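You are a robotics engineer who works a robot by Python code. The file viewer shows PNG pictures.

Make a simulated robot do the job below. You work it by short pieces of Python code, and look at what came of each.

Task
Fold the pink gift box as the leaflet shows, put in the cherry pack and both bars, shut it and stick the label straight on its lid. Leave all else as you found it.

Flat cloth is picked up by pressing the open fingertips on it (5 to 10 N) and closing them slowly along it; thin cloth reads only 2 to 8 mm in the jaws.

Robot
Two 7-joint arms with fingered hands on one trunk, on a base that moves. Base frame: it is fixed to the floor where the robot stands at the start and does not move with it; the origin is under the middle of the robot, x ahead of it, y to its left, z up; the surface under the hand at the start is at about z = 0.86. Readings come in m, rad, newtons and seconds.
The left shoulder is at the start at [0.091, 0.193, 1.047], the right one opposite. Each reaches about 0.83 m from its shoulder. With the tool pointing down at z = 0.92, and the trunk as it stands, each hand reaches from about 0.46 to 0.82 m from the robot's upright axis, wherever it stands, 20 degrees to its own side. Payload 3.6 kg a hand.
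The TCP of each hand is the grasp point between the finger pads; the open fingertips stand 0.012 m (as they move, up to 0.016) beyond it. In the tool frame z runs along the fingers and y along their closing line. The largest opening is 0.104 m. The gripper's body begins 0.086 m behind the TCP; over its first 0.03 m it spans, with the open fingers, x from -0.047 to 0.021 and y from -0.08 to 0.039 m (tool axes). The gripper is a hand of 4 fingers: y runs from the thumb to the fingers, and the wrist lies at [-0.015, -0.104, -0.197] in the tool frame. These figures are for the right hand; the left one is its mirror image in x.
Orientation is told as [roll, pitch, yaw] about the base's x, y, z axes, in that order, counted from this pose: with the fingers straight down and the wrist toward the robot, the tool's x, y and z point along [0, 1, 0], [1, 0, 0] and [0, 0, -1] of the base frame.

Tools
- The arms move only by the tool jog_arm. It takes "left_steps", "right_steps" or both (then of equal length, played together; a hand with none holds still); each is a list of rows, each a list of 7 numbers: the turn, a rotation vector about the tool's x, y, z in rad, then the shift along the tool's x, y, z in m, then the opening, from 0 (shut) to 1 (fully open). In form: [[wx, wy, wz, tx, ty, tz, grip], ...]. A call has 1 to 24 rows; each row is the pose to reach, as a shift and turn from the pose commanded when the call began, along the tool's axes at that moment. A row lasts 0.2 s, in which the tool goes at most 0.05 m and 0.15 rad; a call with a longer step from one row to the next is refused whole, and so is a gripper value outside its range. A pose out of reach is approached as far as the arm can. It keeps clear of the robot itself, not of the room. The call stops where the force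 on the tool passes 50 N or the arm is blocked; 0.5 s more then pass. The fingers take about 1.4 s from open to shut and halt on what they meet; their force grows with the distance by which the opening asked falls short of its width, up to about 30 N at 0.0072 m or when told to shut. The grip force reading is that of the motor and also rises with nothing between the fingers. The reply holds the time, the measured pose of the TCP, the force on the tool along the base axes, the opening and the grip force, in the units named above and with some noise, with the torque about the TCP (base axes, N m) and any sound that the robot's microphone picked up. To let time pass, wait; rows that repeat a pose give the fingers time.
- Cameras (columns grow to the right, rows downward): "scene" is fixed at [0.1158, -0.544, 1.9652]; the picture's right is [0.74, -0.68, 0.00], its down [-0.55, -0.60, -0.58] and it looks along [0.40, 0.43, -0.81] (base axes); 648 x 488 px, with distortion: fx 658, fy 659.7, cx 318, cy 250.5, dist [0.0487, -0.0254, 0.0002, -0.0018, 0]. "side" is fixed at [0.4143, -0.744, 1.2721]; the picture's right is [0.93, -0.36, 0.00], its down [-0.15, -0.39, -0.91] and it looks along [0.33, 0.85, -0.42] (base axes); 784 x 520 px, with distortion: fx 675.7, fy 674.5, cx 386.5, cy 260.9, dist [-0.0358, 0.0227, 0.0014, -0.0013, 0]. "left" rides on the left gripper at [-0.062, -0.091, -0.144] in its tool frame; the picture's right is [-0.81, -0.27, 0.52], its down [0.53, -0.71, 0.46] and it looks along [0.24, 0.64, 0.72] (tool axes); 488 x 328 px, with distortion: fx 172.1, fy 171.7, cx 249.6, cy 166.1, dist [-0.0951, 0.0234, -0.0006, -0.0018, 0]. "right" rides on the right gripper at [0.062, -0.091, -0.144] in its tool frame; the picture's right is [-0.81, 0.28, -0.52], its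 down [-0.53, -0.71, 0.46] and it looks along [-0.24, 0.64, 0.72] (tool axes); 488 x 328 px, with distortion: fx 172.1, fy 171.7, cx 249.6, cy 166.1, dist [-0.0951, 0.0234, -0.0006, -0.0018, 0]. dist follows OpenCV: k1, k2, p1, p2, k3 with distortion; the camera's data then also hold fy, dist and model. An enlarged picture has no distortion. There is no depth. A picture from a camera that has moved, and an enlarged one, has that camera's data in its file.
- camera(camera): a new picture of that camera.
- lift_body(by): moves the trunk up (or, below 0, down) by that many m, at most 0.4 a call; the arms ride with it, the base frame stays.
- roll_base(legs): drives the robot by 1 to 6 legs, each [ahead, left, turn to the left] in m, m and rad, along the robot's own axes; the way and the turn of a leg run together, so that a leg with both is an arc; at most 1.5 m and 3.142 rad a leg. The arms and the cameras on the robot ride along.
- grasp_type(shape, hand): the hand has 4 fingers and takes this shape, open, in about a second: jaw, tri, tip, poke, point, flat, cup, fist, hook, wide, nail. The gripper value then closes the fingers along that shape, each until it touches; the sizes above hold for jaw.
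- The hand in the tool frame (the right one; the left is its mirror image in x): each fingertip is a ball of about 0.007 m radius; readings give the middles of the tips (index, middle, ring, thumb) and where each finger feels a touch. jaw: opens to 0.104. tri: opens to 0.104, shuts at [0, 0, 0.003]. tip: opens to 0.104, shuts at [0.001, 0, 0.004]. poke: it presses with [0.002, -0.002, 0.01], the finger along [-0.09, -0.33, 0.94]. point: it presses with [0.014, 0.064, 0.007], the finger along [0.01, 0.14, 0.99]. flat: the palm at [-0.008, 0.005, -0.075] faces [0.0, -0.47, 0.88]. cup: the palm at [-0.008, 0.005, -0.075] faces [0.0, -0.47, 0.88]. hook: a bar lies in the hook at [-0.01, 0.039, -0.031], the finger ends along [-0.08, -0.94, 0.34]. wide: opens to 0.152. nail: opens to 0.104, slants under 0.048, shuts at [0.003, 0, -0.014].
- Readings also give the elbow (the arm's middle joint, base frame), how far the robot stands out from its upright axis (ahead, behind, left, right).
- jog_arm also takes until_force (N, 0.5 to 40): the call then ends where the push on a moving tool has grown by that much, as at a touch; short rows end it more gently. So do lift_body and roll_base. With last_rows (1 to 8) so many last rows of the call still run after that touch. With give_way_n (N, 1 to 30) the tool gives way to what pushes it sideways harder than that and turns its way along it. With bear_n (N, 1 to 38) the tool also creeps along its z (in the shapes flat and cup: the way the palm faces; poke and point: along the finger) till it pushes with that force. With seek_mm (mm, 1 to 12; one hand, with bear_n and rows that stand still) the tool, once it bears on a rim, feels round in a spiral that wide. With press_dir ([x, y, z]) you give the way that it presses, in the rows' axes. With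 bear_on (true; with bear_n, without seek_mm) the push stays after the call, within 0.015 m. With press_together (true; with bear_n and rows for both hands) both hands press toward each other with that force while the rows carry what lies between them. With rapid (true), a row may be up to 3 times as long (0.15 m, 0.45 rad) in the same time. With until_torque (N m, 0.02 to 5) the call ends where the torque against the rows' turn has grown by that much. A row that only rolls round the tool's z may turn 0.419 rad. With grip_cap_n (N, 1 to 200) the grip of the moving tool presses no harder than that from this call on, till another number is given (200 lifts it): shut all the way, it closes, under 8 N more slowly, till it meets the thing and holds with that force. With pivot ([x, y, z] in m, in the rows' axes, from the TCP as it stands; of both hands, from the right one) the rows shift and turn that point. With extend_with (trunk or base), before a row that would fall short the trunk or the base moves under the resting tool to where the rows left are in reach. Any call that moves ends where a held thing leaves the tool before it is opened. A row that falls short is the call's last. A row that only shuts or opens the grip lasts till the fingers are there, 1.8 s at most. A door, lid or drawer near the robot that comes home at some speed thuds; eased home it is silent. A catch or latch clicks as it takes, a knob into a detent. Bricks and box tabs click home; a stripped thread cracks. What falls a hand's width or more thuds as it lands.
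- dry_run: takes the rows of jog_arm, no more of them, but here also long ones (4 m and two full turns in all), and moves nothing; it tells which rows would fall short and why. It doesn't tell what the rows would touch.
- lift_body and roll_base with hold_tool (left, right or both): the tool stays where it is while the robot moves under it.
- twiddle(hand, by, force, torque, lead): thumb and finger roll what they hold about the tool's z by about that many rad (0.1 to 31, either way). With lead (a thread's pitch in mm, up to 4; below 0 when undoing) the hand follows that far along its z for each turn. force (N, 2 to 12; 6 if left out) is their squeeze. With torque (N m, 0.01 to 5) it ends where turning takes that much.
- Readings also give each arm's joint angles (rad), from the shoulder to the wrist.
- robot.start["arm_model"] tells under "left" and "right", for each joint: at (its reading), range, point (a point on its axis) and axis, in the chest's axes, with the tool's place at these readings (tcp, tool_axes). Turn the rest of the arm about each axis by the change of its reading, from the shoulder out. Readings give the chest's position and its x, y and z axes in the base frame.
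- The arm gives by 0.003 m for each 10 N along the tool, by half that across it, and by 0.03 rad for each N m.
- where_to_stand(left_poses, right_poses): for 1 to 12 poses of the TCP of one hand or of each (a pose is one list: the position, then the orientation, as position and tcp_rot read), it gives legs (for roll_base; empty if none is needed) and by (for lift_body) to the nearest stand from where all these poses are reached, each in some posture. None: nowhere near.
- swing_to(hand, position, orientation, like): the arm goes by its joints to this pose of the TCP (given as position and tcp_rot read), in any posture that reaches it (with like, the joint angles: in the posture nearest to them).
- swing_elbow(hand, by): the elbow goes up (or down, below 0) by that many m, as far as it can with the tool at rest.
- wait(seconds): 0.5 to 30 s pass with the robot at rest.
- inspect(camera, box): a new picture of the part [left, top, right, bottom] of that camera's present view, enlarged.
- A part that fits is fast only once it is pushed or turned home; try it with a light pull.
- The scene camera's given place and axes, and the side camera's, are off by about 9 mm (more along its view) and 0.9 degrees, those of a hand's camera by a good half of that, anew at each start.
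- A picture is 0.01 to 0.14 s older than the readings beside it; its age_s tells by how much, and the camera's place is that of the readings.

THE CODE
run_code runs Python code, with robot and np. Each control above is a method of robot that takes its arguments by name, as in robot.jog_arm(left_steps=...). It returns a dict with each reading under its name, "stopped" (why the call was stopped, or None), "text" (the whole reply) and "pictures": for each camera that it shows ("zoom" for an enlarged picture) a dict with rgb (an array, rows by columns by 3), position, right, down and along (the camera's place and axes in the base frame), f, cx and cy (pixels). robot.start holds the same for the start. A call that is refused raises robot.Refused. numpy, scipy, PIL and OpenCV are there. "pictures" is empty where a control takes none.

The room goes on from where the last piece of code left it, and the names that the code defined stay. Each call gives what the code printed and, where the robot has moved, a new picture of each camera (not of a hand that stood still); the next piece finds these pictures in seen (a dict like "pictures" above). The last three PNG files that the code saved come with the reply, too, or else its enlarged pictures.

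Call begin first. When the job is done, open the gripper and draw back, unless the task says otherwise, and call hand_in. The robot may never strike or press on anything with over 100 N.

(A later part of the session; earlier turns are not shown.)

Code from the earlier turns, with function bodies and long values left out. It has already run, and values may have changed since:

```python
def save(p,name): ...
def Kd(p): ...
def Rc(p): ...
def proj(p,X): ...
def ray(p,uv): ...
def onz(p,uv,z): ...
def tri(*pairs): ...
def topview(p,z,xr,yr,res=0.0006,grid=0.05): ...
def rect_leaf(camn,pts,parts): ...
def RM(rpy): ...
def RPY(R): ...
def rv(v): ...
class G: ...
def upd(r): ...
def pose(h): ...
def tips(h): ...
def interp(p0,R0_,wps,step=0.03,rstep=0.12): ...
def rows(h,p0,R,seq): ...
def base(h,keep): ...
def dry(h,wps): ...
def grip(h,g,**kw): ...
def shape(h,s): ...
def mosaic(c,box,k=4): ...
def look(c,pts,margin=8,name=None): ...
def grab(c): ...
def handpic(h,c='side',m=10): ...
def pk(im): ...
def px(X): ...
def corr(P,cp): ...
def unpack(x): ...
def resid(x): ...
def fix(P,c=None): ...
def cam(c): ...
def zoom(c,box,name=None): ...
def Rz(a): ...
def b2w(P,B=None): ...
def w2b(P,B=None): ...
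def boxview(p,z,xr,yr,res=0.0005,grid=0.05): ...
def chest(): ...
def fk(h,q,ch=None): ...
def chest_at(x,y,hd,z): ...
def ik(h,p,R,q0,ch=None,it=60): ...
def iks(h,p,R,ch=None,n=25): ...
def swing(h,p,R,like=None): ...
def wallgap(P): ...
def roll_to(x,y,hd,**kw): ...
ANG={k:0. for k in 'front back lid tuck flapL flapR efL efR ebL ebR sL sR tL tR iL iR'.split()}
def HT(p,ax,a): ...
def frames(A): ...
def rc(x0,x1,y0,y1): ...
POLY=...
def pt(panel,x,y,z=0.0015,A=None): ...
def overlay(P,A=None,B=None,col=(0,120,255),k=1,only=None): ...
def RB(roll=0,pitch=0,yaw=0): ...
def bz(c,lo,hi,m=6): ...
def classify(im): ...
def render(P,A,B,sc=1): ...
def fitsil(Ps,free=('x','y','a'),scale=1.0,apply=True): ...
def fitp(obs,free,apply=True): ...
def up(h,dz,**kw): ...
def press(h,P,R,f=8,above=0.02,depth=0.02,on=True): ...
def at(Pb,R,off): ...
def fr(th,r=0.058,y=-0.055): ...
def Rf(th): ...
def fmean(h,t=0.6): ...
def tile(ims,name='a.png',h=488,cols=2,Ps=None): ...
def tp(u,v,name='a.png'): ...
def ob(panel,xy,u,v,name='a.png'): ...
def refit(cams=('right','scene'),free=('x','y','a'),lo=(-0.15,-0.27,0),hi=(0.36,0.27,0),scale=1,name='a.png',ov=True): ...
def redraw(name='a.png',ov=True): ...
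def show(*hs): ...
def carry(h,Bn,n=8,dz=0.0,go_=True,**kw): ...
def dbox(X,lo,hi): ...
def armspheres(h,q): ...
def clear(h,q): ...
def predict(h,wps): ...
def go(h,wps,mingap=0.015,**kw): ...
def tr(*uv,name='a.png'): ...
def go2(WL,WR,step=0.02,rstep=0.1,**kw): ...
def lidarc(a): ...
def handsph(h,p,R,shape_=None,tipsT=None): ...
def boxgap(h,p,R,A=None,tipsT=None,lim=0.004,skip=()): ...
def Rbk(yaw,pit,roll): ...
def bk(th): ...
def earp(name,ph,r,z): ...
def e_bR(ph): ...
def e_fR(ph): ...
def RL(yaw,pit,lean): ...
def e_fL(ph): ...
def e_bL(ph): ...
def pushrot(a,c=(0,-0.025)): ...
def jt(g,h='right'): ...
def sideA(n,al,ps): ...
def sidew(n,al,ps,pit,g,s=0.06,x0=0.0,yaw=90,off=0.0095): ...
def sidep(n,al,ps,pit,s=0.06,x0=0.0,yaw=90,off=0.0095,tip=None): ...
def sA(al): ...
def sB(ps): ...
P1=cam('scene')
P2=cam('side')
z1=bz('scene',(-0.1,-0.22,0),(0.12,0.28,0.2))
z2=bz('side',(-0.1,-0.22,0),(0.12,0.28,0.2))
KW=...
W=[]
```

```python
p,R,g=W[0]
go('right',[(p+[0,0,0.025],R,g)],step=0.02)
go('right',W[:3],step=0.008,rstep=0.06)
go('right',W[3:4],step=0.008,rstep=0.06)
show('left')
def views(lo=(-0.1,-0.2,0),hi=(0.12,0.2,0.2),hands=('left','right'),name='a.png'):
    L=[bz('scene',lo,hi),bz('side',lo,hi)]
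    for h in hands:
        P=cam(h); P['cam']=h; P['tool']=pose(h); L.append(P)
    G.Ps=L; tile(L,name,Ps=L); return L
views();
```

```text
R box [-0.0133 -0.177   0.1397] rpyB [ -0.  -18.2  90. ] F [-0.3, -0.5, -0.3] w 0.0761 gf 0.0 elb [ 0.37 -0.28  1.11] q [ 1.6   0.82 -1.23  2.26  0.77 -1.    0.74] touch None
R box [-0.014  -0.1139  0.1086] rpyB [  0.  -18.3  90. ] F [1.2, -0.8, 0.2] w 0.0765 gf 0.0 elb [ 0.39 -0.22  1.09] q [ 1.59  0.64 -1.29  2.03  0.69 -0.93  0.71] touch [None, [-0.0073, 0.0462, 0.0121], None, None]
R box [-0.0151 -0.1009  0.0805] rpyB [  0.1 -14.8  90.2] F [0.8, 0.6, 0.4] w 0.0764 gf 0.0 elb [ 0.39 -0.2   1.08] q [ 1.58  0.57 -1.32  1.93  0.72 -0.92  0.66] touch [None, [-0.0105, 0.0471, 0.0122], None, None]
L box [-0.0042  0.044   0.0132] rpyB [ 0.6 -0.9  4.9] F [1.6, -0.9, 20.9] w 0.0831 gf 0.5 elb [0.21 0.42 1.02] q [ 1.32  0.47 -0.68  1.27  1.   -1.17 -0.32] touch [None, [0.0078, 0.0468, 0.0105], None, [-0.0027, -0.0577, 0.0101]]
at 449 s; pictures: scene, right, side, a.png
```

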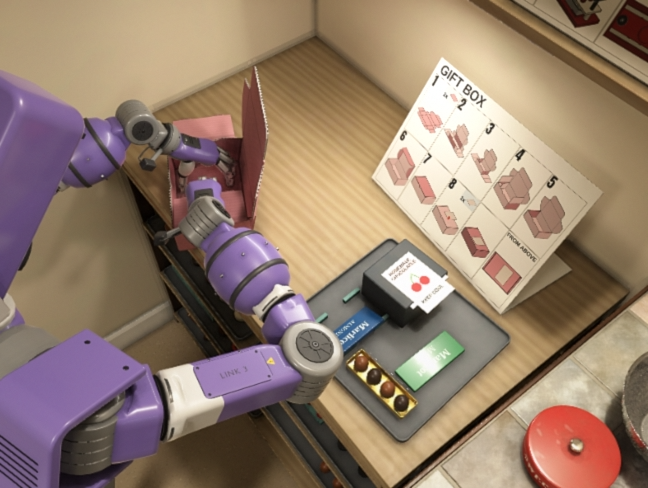

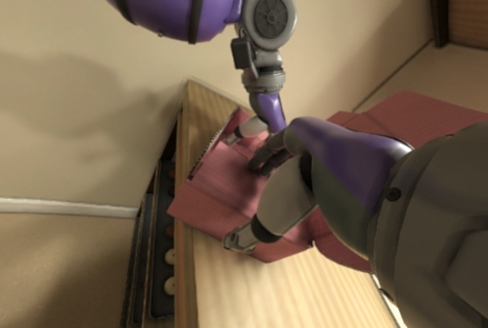

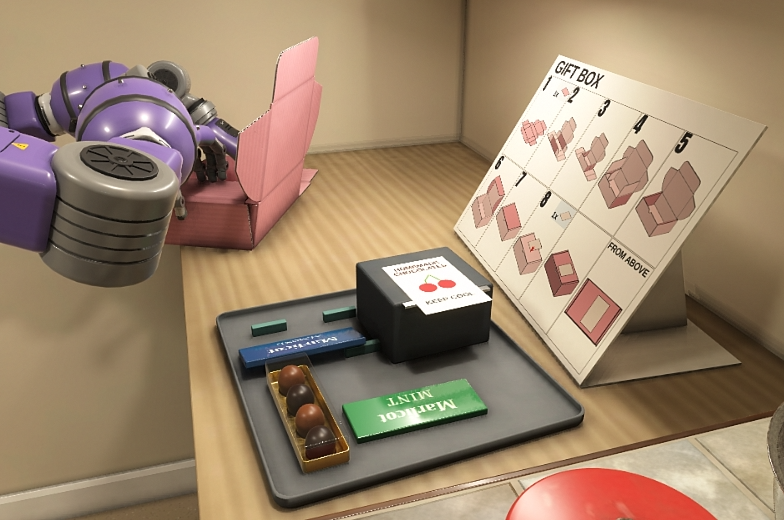

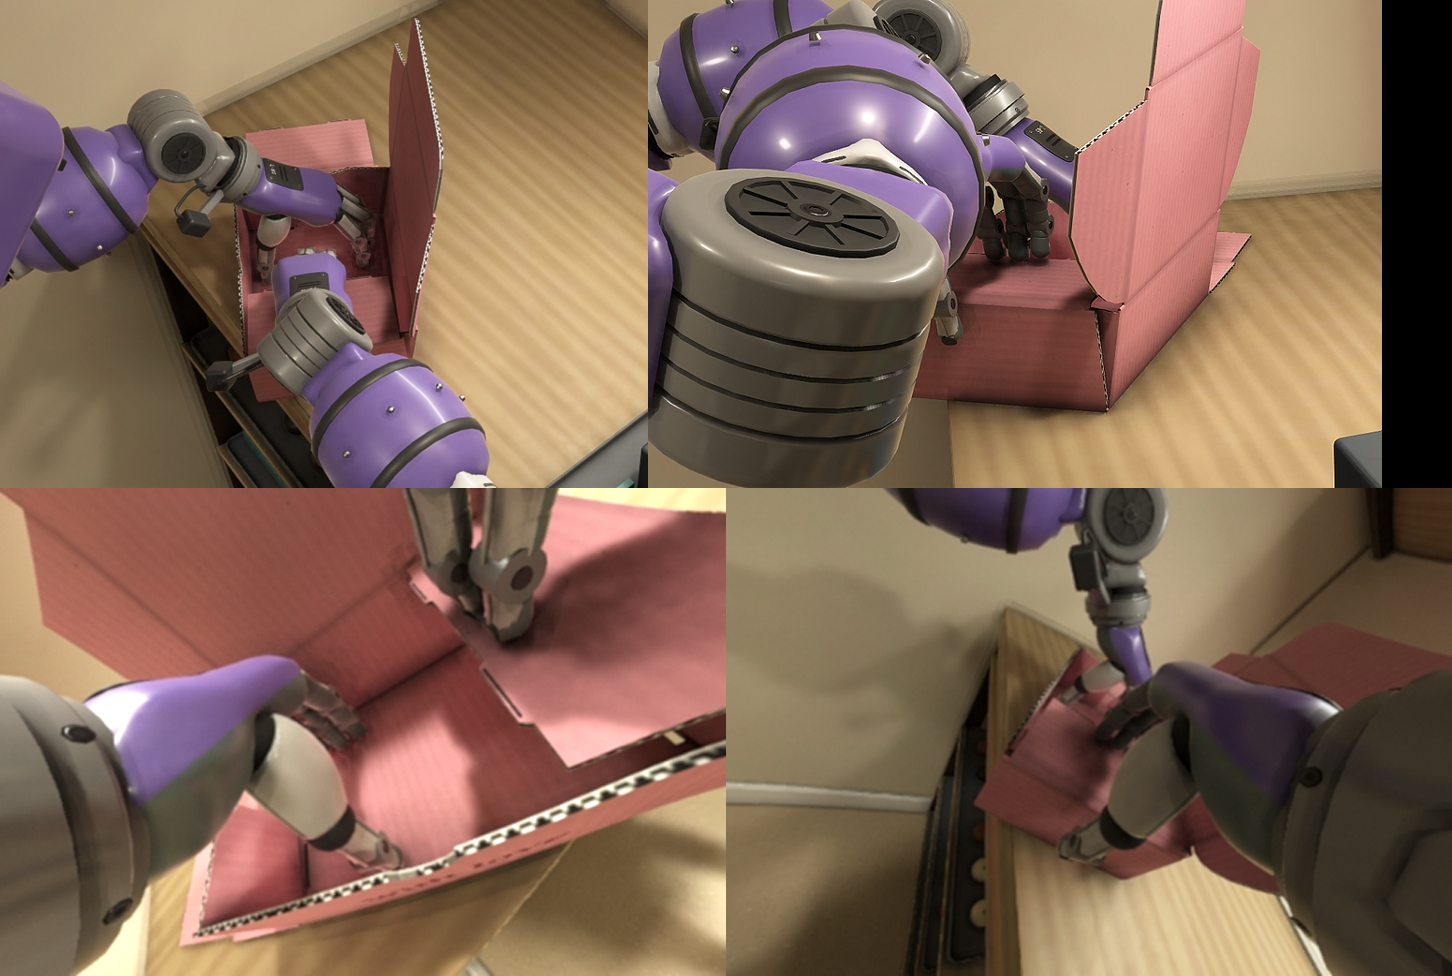

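```python
go('right',W[4:6],step=0.005,rstep=0.04,until_force=12)
show('left')
views();
```

```text
R box [-0.0148 -0.0992  0.0509] rpyB [ 0.3 -2.  90. ] F [0.9, 0.6, 2.5] w 0.0444 gf 4.4 elb [ 0.4  -0.17  1.09] q [ 1.65  0.46 -1.37  1.75  0.91 -1.06  0.56] touch [[0.0057, 0.0259, 0.0077], None, None, [0.0005, -0.0188, 0.002]]
L box [-0.0042  0.044   0.0132] rpyB [ 0.6 -0.9  4.9] F [1.6, -0.9, 19.8] w 0.0831 gf 1.2 elb [0.21 0.42 1.02] q [ 1.32  0.47 -0.68  1.27  1.   -1.16 -0.32] touch [None, [0.0068, 0.0471, 0.0105], None, [-0.003, -0.0584, 0.0101]]
at 452 s; pictures: scene, right, side, a.png
```

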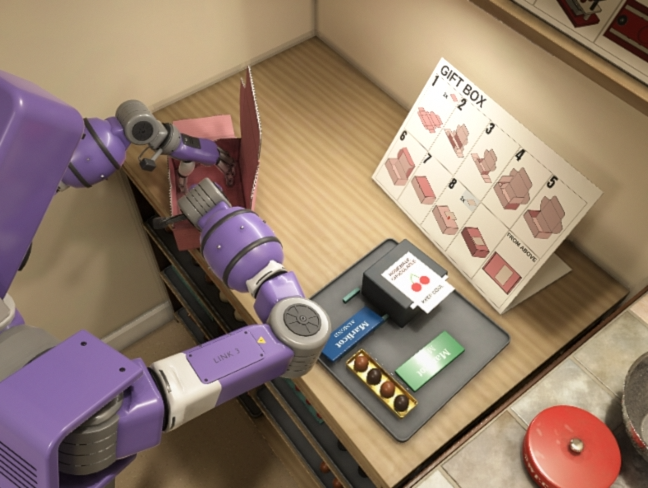

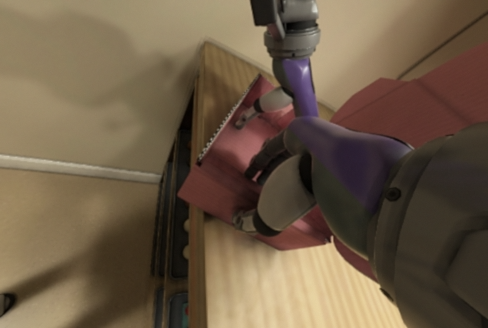

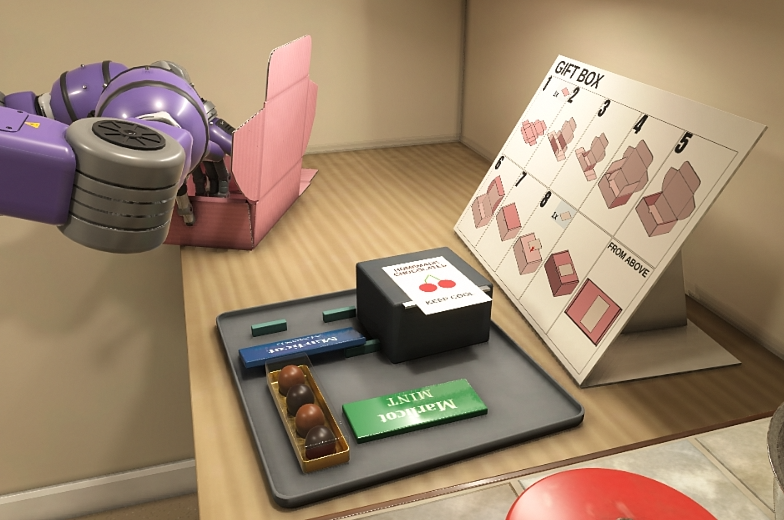

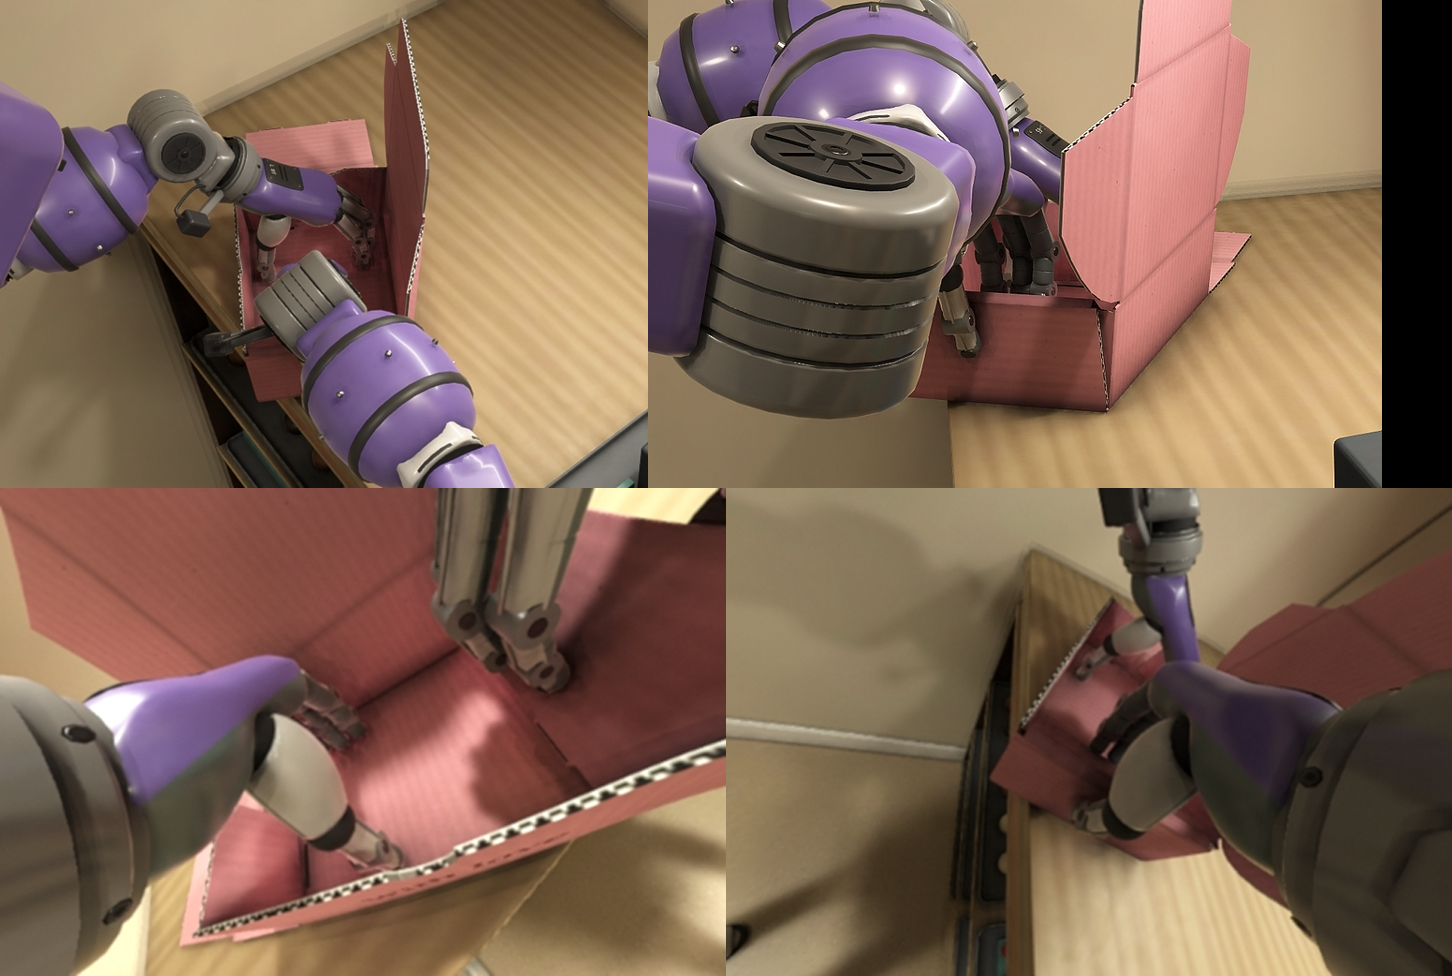

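```python
go('right',W[6:7],step=0.004,rstep=0.04,until_force=12)
r=go('right',W[7:8],step=0.003,rstep=0.04,until_force=15)
print(r['text'])
show('left')
views();
```

```text
R box [-0.0162 -0.1024  0.0419] rpyB [-0.3 -0.2 90.1] F [-1.4, -0.3, 12.6] w 0.0351 gf 15.2 elb [ 0.4  -0.16  1.09] q [ 1.64  0.45 -1.38  1.74  0.91 -1.08  0.55] touch [[0.0065, 0.0213, 0.0056], [-0.0108, 0.0219, 0.0084], [-0.0269, 0.0184, 0.0021], [-0.001, -0.0141, 0.0018]]
R box [-0.0154 -0.1072  0.0412] rpyB [ 0.2 -1.8 90.5] F [-1.3, -0.7, 3.3] w 0.0303 gf 30.0 elb [ 0.4  -0.17  1.09] q [ 1.64  0.48 -1.39  1.77  0.9  -1.04  0.56] touch [[0.006, 0.0208, 0.0067], [-0.0116, 0.0225, 0.0078], [-0.0275, 0.018, 0.0022], [0.0008, -0.0103, 0.0013]]
   >> stopped in row 6 (right hand): the force on the tool changed by as much as was asked; the commanded pose now lies on the row's line, as far along as the tool got []
t: 454.9
left_position: [0.5782, 0.3367, 0.8736]
left_tcp_rot: [0.012, -0.015, -0.466]
left_contact_force: [-0.2, -0.6, 19.2]
left_still pressing with: 20
left_torque: [0.25, 0.58, -0.02]
left_grip_width: 0.0811
left_grip_force: 0.8
left_shape: jaw
left_fingertips: [[-0.0058, 0.048, 0.004], [0.0114, 0.0462, 0.0025], [0.0268, 0.0491, 0.0009], [-0.0001, -0.0508, 0.0034]]
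left_touch: [-, [0.0082, 0.0477, 0.0111], -, [-0.0038, -0.0568, 0.0098]]
left_joint angles: [1.321, 0.469, -0.674, 1.278, 0.998, -1.166, -0.319]
left_elbow: [0.2067, 0.421, 1.0232]
right_position: [0.4903, 0.2132, 0.9017]
right_tcp_rot: [0.003, -0.031, 1.03]
right_contact_force: [-1.3, -0.7, 3.3]
right_torque: [0.08, -0.06, 0.12]
right_grip_width: 0.0303
right_grip_force: 30.0
right_shape: jaw
right_fingertips: [[0.0065, 0.0242, 0.0043], [-0.011, 0.0247, 0.0032], [-0.0283, 0.023, -0.0005], [0.0012, -0.0149, 0.0011]]
right_touch: [[0.006, 0.0208, 0.0067], [-0.0116, 0.0225, 0.0078], [-0.0275, 0.018, 0.0022], [0.0008, -0.0103, 0.0013]]
right_joint angles: [1.644, 0.48, -1.391, 1.772, 0.897, -1.04, 0.564]
right_elbow: [0.4003, -0.1739, 1.0871]
right joints allow a turn about the tool's z of: [2.793, -1.92]
trunk travel left (down, up): [-0.423, 0.113]
robot x, y, heading: [-0.0023, 0.041, 0.259]
stands out: [0.711, 0.26, 0.394, 0.376]
chest position: [0.0427, 0.0518, 1.1993]
chest axes: [[0.8683, 0.2294, -0.4399], [-0.2553, 0.9669, 0.0003], [0.4254, 0.1121, 0.8981]]
stopped in row 6 (right hand): the force on the tool changed by as much as was asked; the commanded pose now lies on the row's line, as far along as the tool got
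L box [-0.005   0.044   0.0131] rpyB [ 0.7 -0.9  4.8] F [-0.2, -0.6, 19.2] w 0.0811 gf 0.8 elb [0.21 0.42 1.02] q [ 1.32  0.47 -0.67  1.28  1.   -1.17 -0.32] touch [None, [0.0082, 0.0477, 0.0111], None, [-0.0038, -0.0568, 0.0098]]
   >> stopped in row 6 (right hand): the force on the tool changed by as much as was asked; the commanded pose now lies on the row's line, as far along as the tool got []
at 455 s; pictures: scene, right, side, a.png
```

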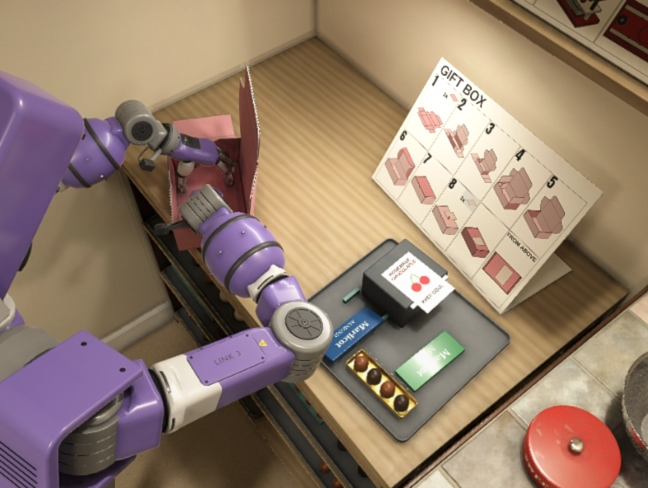

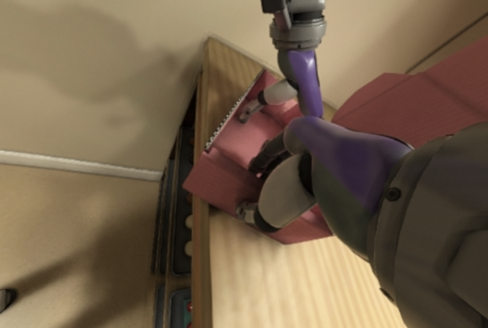

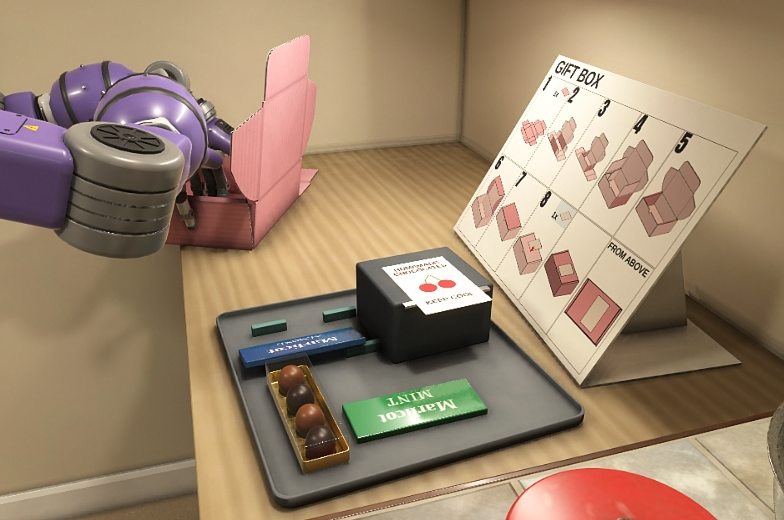

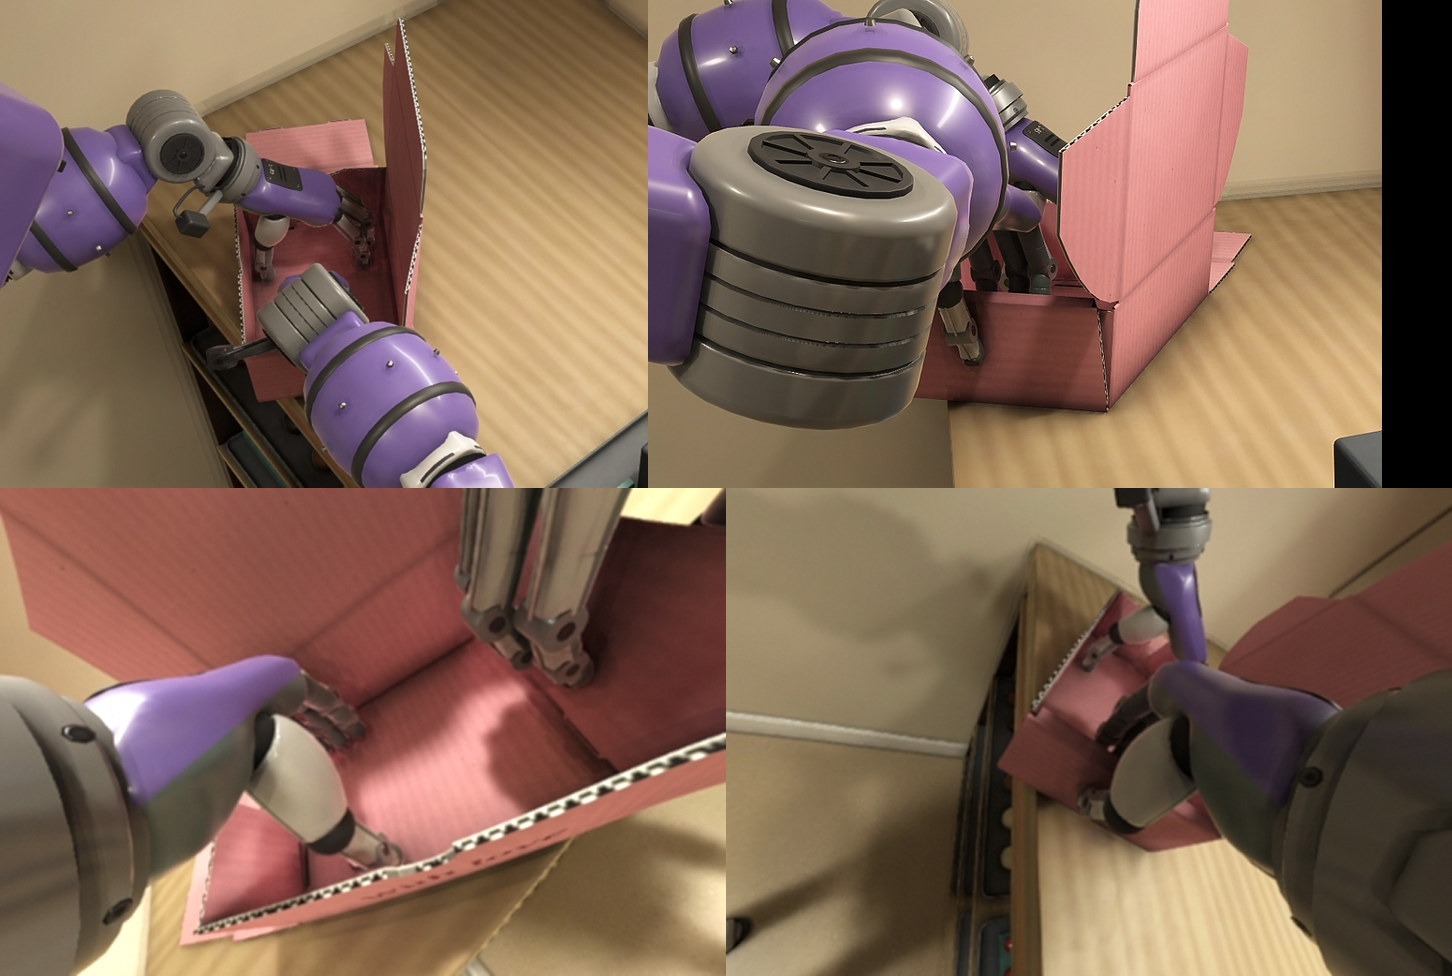

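```python
a=bz('side',(0.03,-0.13,0),(0.09,-0.09,0.09)); b=bz('left',(-0.075,-0.12,0),(0.075,-0.06,0.08)); c=bz('right',(-0.085,-0.13,0),(-0.02,-0.08,0.08)); d=bz('scene',(-0.09,-0.13,0),(-0.04,-0.05,0.08))
G.Ps=[a,b,c,d]; tile(G.Ps,'a.png',h=560,Ps=G.Ps)
A={'sR':88,'tR':75,'iR':75,'back':85,'front':88}
tile([overlay(P,A) for P in G.Ps],'b.png',h=560)
print({k:POLY[k] for k in ['efR','ebR','sR','tR','iR','front','back']})
```

```text
{'efR': [(-0.0775, -0.1125), (-0.0775, -0.179), (-0.081, -0.183), (-0.13, -0.183), (-0.143, -0.158), (-0.146, -0.1125)], 'ebR': [(0.0775, -0.1125), (0.0775, -0.179), (0.081, -0.183), (0.13, -0.183), (0.143, -0.158), (0.146, -0.1125)], 'sR': [(-0.076, -0.116), (0.076, -0.116), (0.076, -0.189), (-0.076, -0.189)], 'tR': [(-0.072, -0.189), (0.072, -0.189), (0.072, -0.1955), (-0.072, -0.1955)], 'iR': [(-0.072, -0.1955), (0.072, -0.1955), (0.068, -0.267), (-0.068, -0.267)], 'front': [(-0.075, -0.113), (-0.148, -0.113), (-0.148, -0.011), (-0.137, 0), (-0.148, 0.011), (-0.148, 0.113), (-0.075, 0.113)], 'back': [(0.075, -0.113), (0.147, -0.113), (0.147, 0.113), (0.075, 0.113)]}
at 455 s; pictures: a.png, b.png
```

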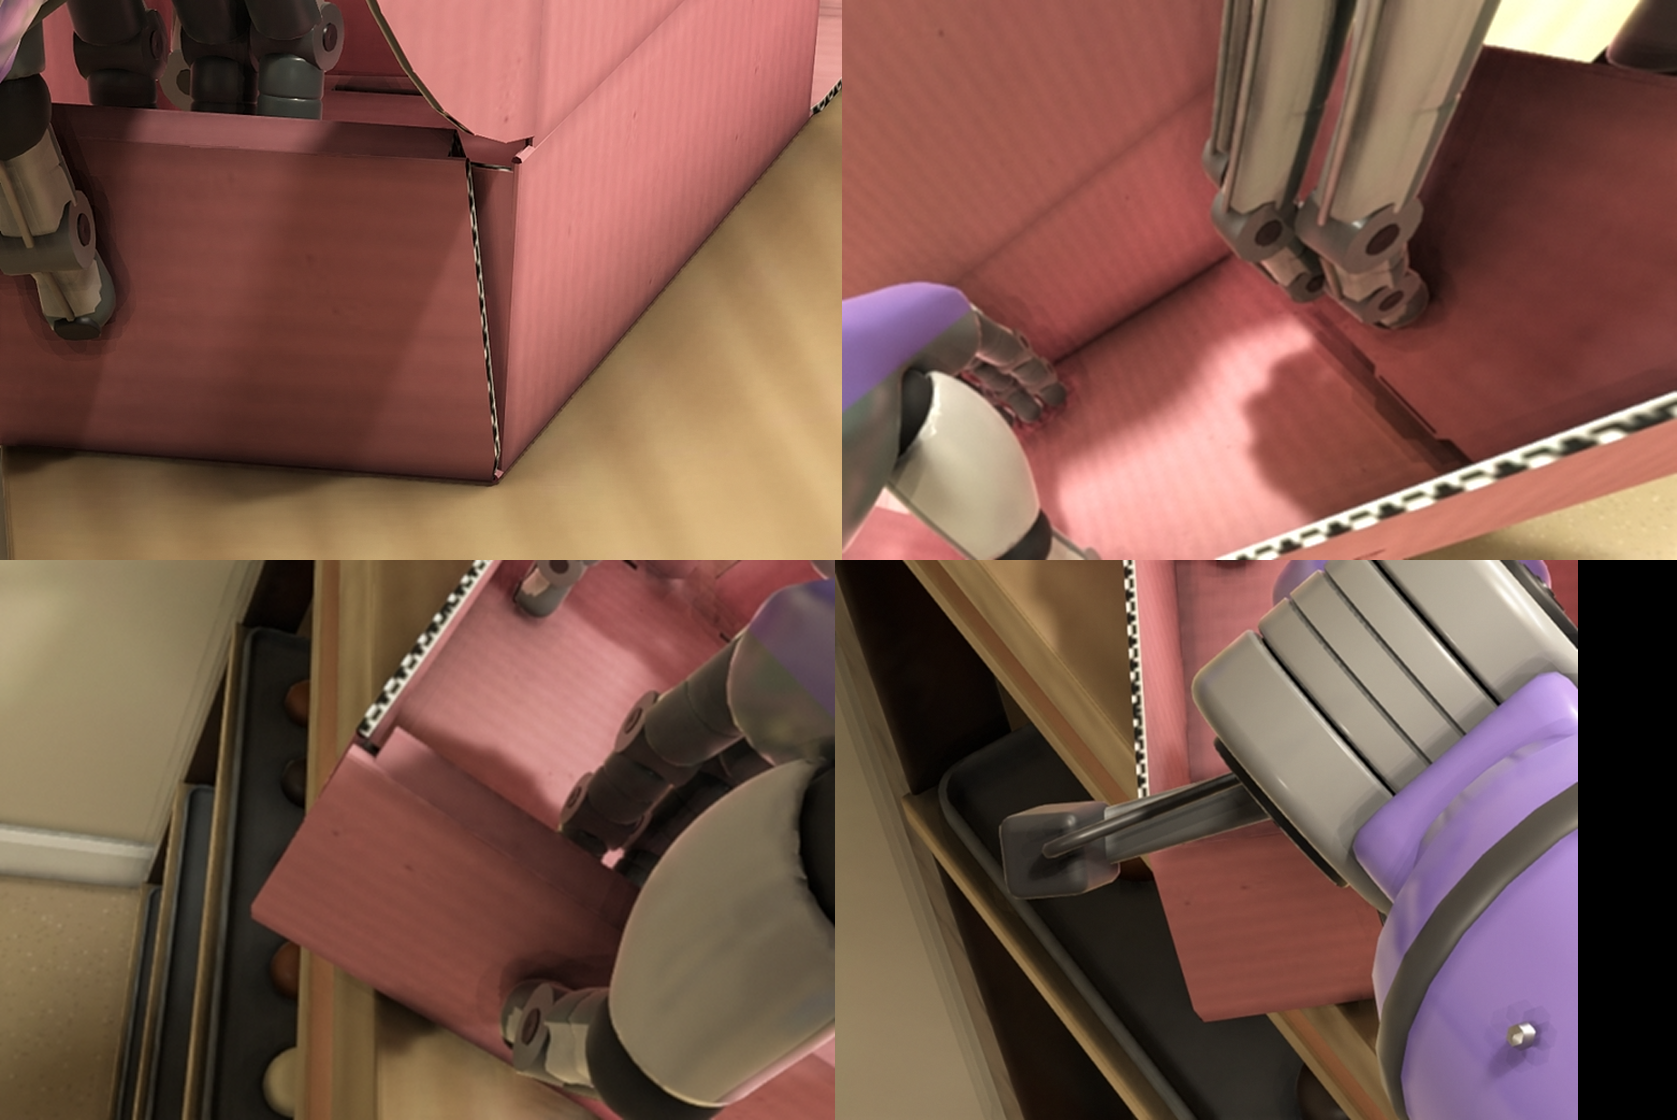

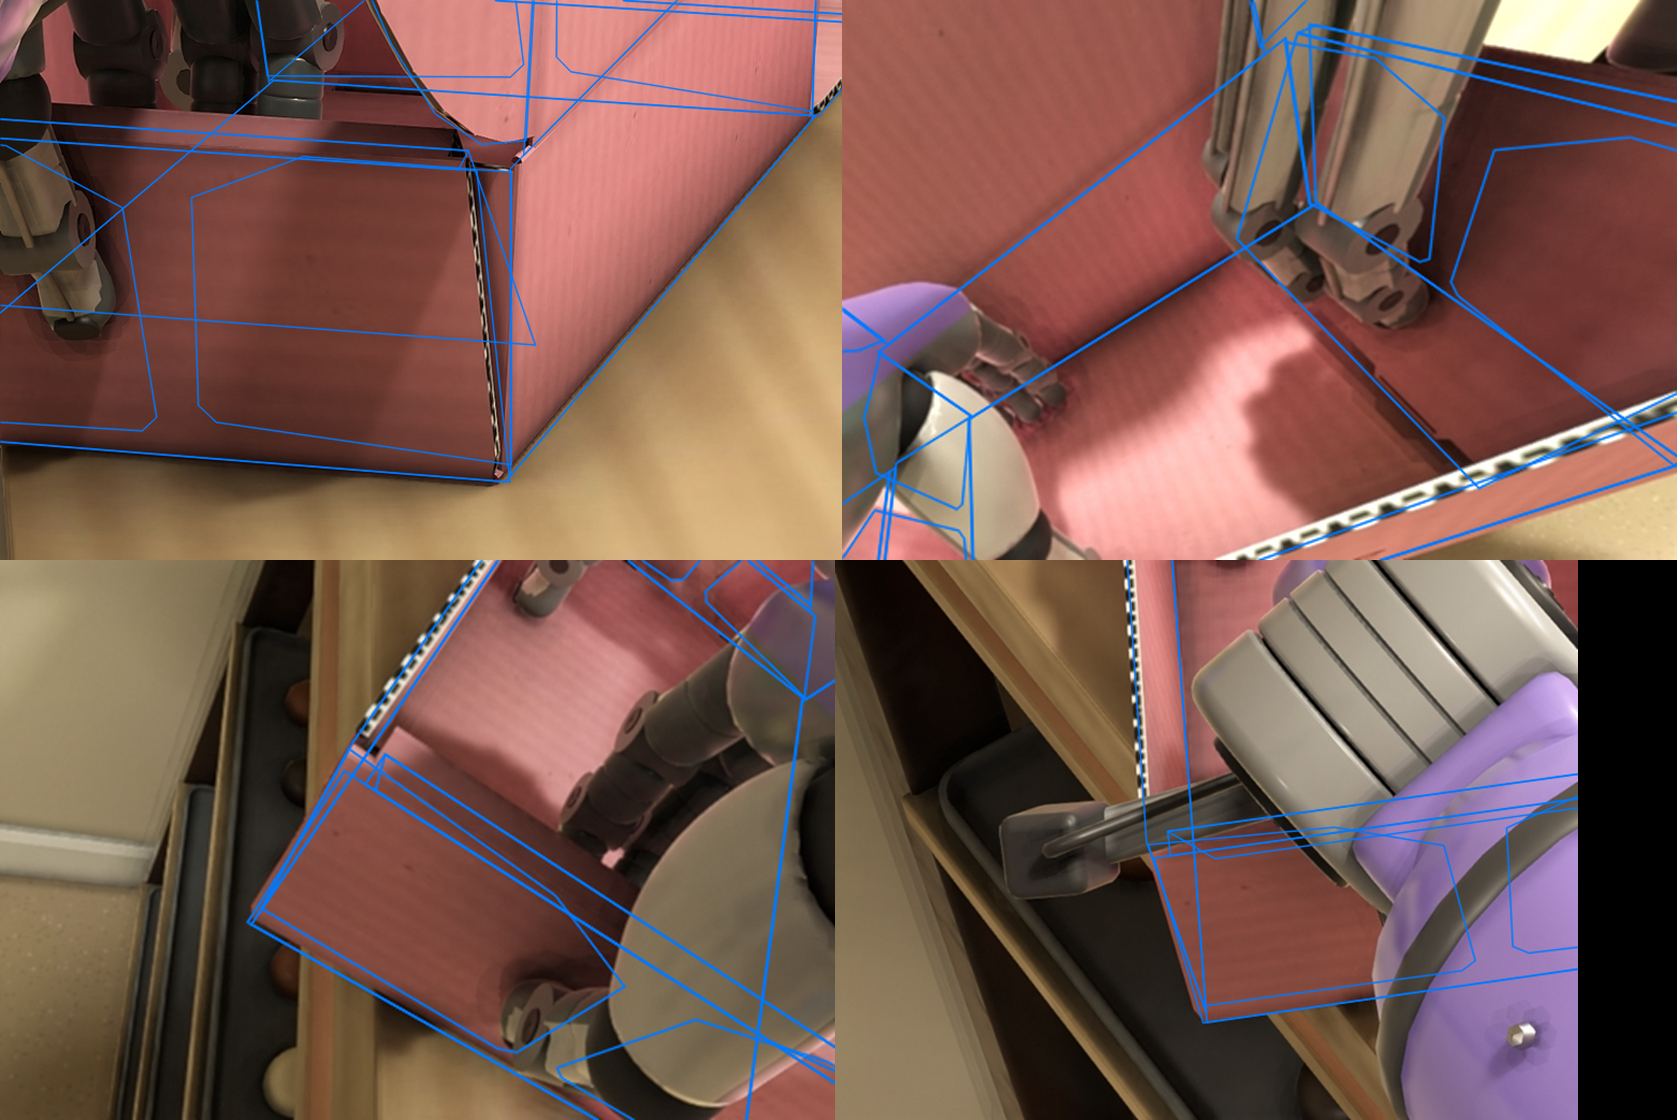

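```python
for i in range(3):
    r=upd(robot.jog_arm(right_steps=[[0,0,0,0,0,0,0]]*4)); G.grip['right']=0; show('right'); print(r['right_fingertips'])
views();
```

```text
R box [-0.0153 -0.1074  0.0413] rpyB [ 0.1 -1.7 90.4] F [-2.0, -0.5, 4.5] w 0.0288 gf 29.8 elb [ 0.4  -0.17  1.09] q [ 1.64  0.48 -1.39  1.77  0.9  -1.04  0.56] touch [[0.0068, 0.0209, 0.0059], [-0.0118, 0.0215, 0.008], [-0.0281, 0.0182, 0.0025], [0.0013, -0.0094, 0.0016]]
[[0.0065, 0.0242, 0.0043], [-0.011, 0.0247, 0.0032], [-0.0283, 0.023, -0.0005], [0.0012, -0.0149, 0.0011]]
R box [-0.0153 -0.1074  0.0413] rpyB [ 0.1 -1.7 90.4] F [-1.8, -0.7, 4.2] w 0.0288 gf 29.3 elb [ 0.4  -0.17  1.09] q [ 1.64  0.48 -1.39  1.77  0.9  -1.04  0.56] touch [[0.0059, 0.0214, 0.0065], [-0.0108, 0.0222, 0.0077], [-0.0278, 0.0179, 0.0022], [0.0011, -0.0097, 0.001]]
[[0.0065, 0.0242, 0.0043], [-0.011, 0.0247, 0.0032], [-0.0283, 0.023, -0.0005], [0.0012, -0.0149, 0.0011]]
R box [-0.0153 -0.1074  0.0412] rpyB [ 0.1 -1.7 90.4] F [-1.8, -0.6, 4.2] w 0.0288 gf 30.2 elb [ 0.4  -0.17  1.09] q [ 1.64  0.48 -1.39  1.77  0.9  -1.04  0.56] touch [[0.0065, 0.0206, 0.007], [-0.0107, 0.0228, 0.0081], [-0.0282, 0.0182, 0.0022], [0.0013, -0.0104, 0.0011]]
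[[0.0065, 0.0242, 0.0043], [-0.011, 0.0247, 0.0032], [-0.0283, 0.023, -0.0005], [0.0012, -0.0149, 0.0011]]
at 458 s; pictures: scene, side, a.png
```

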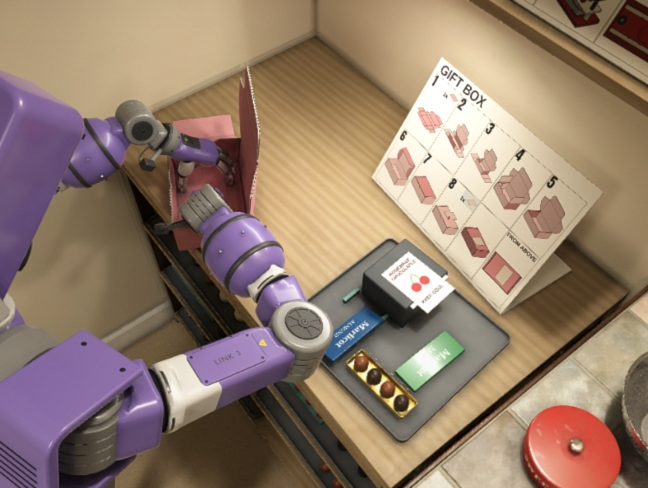

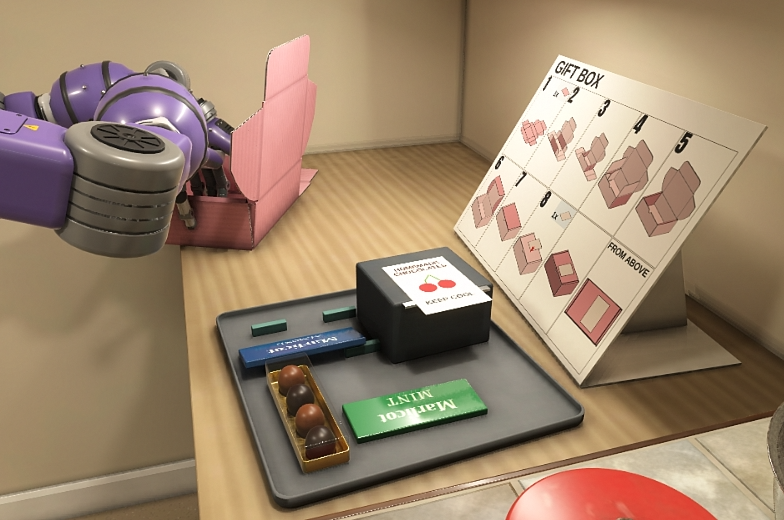

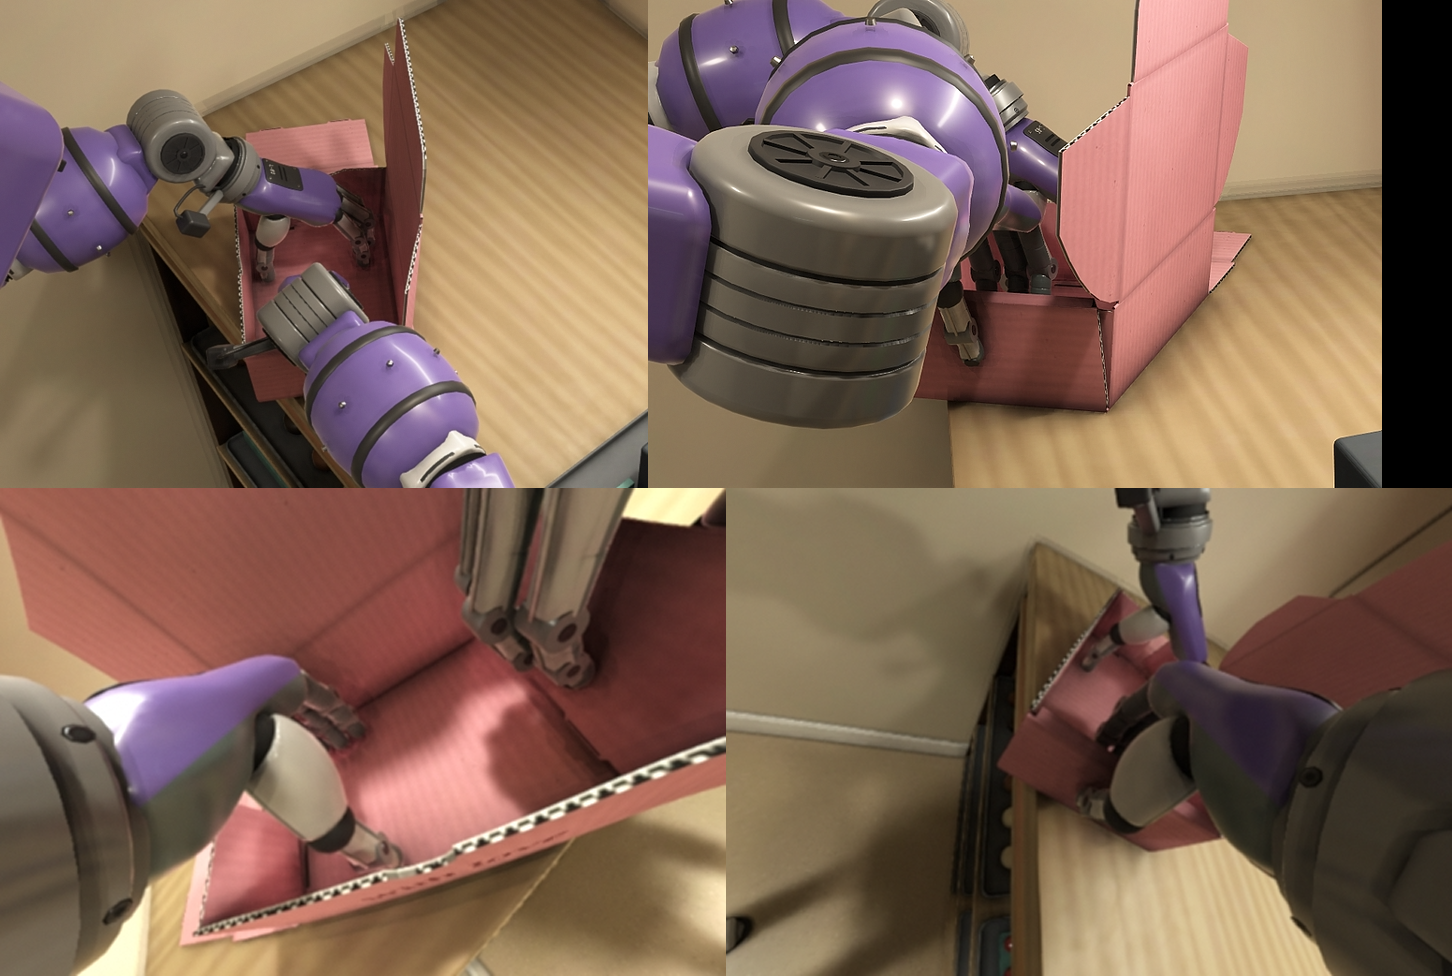

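```python
for g in (0.31,0,0.27,0):
    r=upd(robot.jog_arm(right_steps=[[0,0,0,0,0,0,g]]*3)); G.grip['right']=g; print(g); show('right'); print(r['right_fingertips'],r['right_torque'])
a=bz('side',(0.03,-0.13,0),(0.09,-0.09,0.09)); b=bz('left',(-0.075,-0.12,0),(0.075,-0.06,0.08))
tile([a,b],'a.png',h=560)
```

```text
0.31
R box [-0.0152 -0.1055  0.0414] rpyB [-0.1 -1.5 90.2] F [-0.2, -0.2, 0.4] w 0.0324 gf 8.7 elb [ 0.4  -0.17  1.09] q [ 1.65  0.48 -1.39  1.77  0.9  -1.04  0.57] touch [[0.0058, 0.0193, 0.0064], [-0.0107, 0.0197, 0.0049], [-0.0282, 0.0177, 0.0029], [-0.0001, -0.011, 0.0023]]
[[0.0062, 0.0256, 0.004], [-0.0114, 0.0253, 0.0037], [-0.0283, 0.023, -0.0005], [0.0007, -0.0164, 0.0016]] [0.02, 0.0, 0.0]
0
R box [-0.0141 -0.1072  0.0419] rpyB [ 0.2 -1.5 90.2] F [-0.5, -2.3, 1.3] w 0.0278 gf 18.9 elb [ 0.4  -0.17  1.09] q [ 1.64  0.48 -1.39  1.77  0.9  -1.04  0.57] touch [[0.0057, 0.0174, 0.0065], [-0.011, 0.018, 0.0048], [-0.0279, 0.016, 0.0036], [0.0006, -0.0104, 0.0017]]
[[0.0057, 0.0223, 0.0041], [-0.0115, 0.0235, 0.0026], [-0.0265, 0.0216, 0.0001], [0.0004, -0.0153, 0.0017]] [-0.07, -0.03, 0.02]
0.27
R box [-0.0152 -0.1059  0.0423] rpyB [ 0.1 -1.7 90.2] F [0.7, 0.8, 2.0] w 0.0301 gf 5.3 elb [ 0.4  -0.17  1.09] q [ 1.65  0.48 -1.39  1.77  0.9  -1.04  0.57] touch [[0.0058, 0.0185, 0.0066], [-0.0112, 0.0178, 0.0066], [-0.0273, 0.0156, 0.0025], [0.0001, -0.0112, 0.0017]]
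[[0.0061, 0.0239, 0.0048], [-0.0115, 0.0239, 0.0028], [-0.0271, 0.0224, -0.0007], [0.0005, -0.0175, 0.0022]] [0.03, -0.02, 0.03]
0
R box [-0.0144 -0.1071  0.041 ] rpyB [ 0.1 -1.4 90.3] F [-2.4, -2.8, 0.3] w 0.0223 gf 30.1 elb [ 0.4  -0.17  1.09] q [ 1.64  0.48 -1.39  1.77  0.9  -1.04  0.56] touch [[0.005, 0.0147, 0.0053], [-0.0113, 0.0147, 0.0054], [-0.0286, 0.0122, 0.0011], [-0.0002, -0.0086, 0.0024]]
[[0.0055, 0.02, 0.004], [-0.0106, 0.0186, 0.003], [-0.028, 0.0172, -0.0003], [-0.0011, -0.0142, 0.0021]] [0.04, 0.0, 0.06]
at 463 s; pictures: scene, right, side, a.png
```

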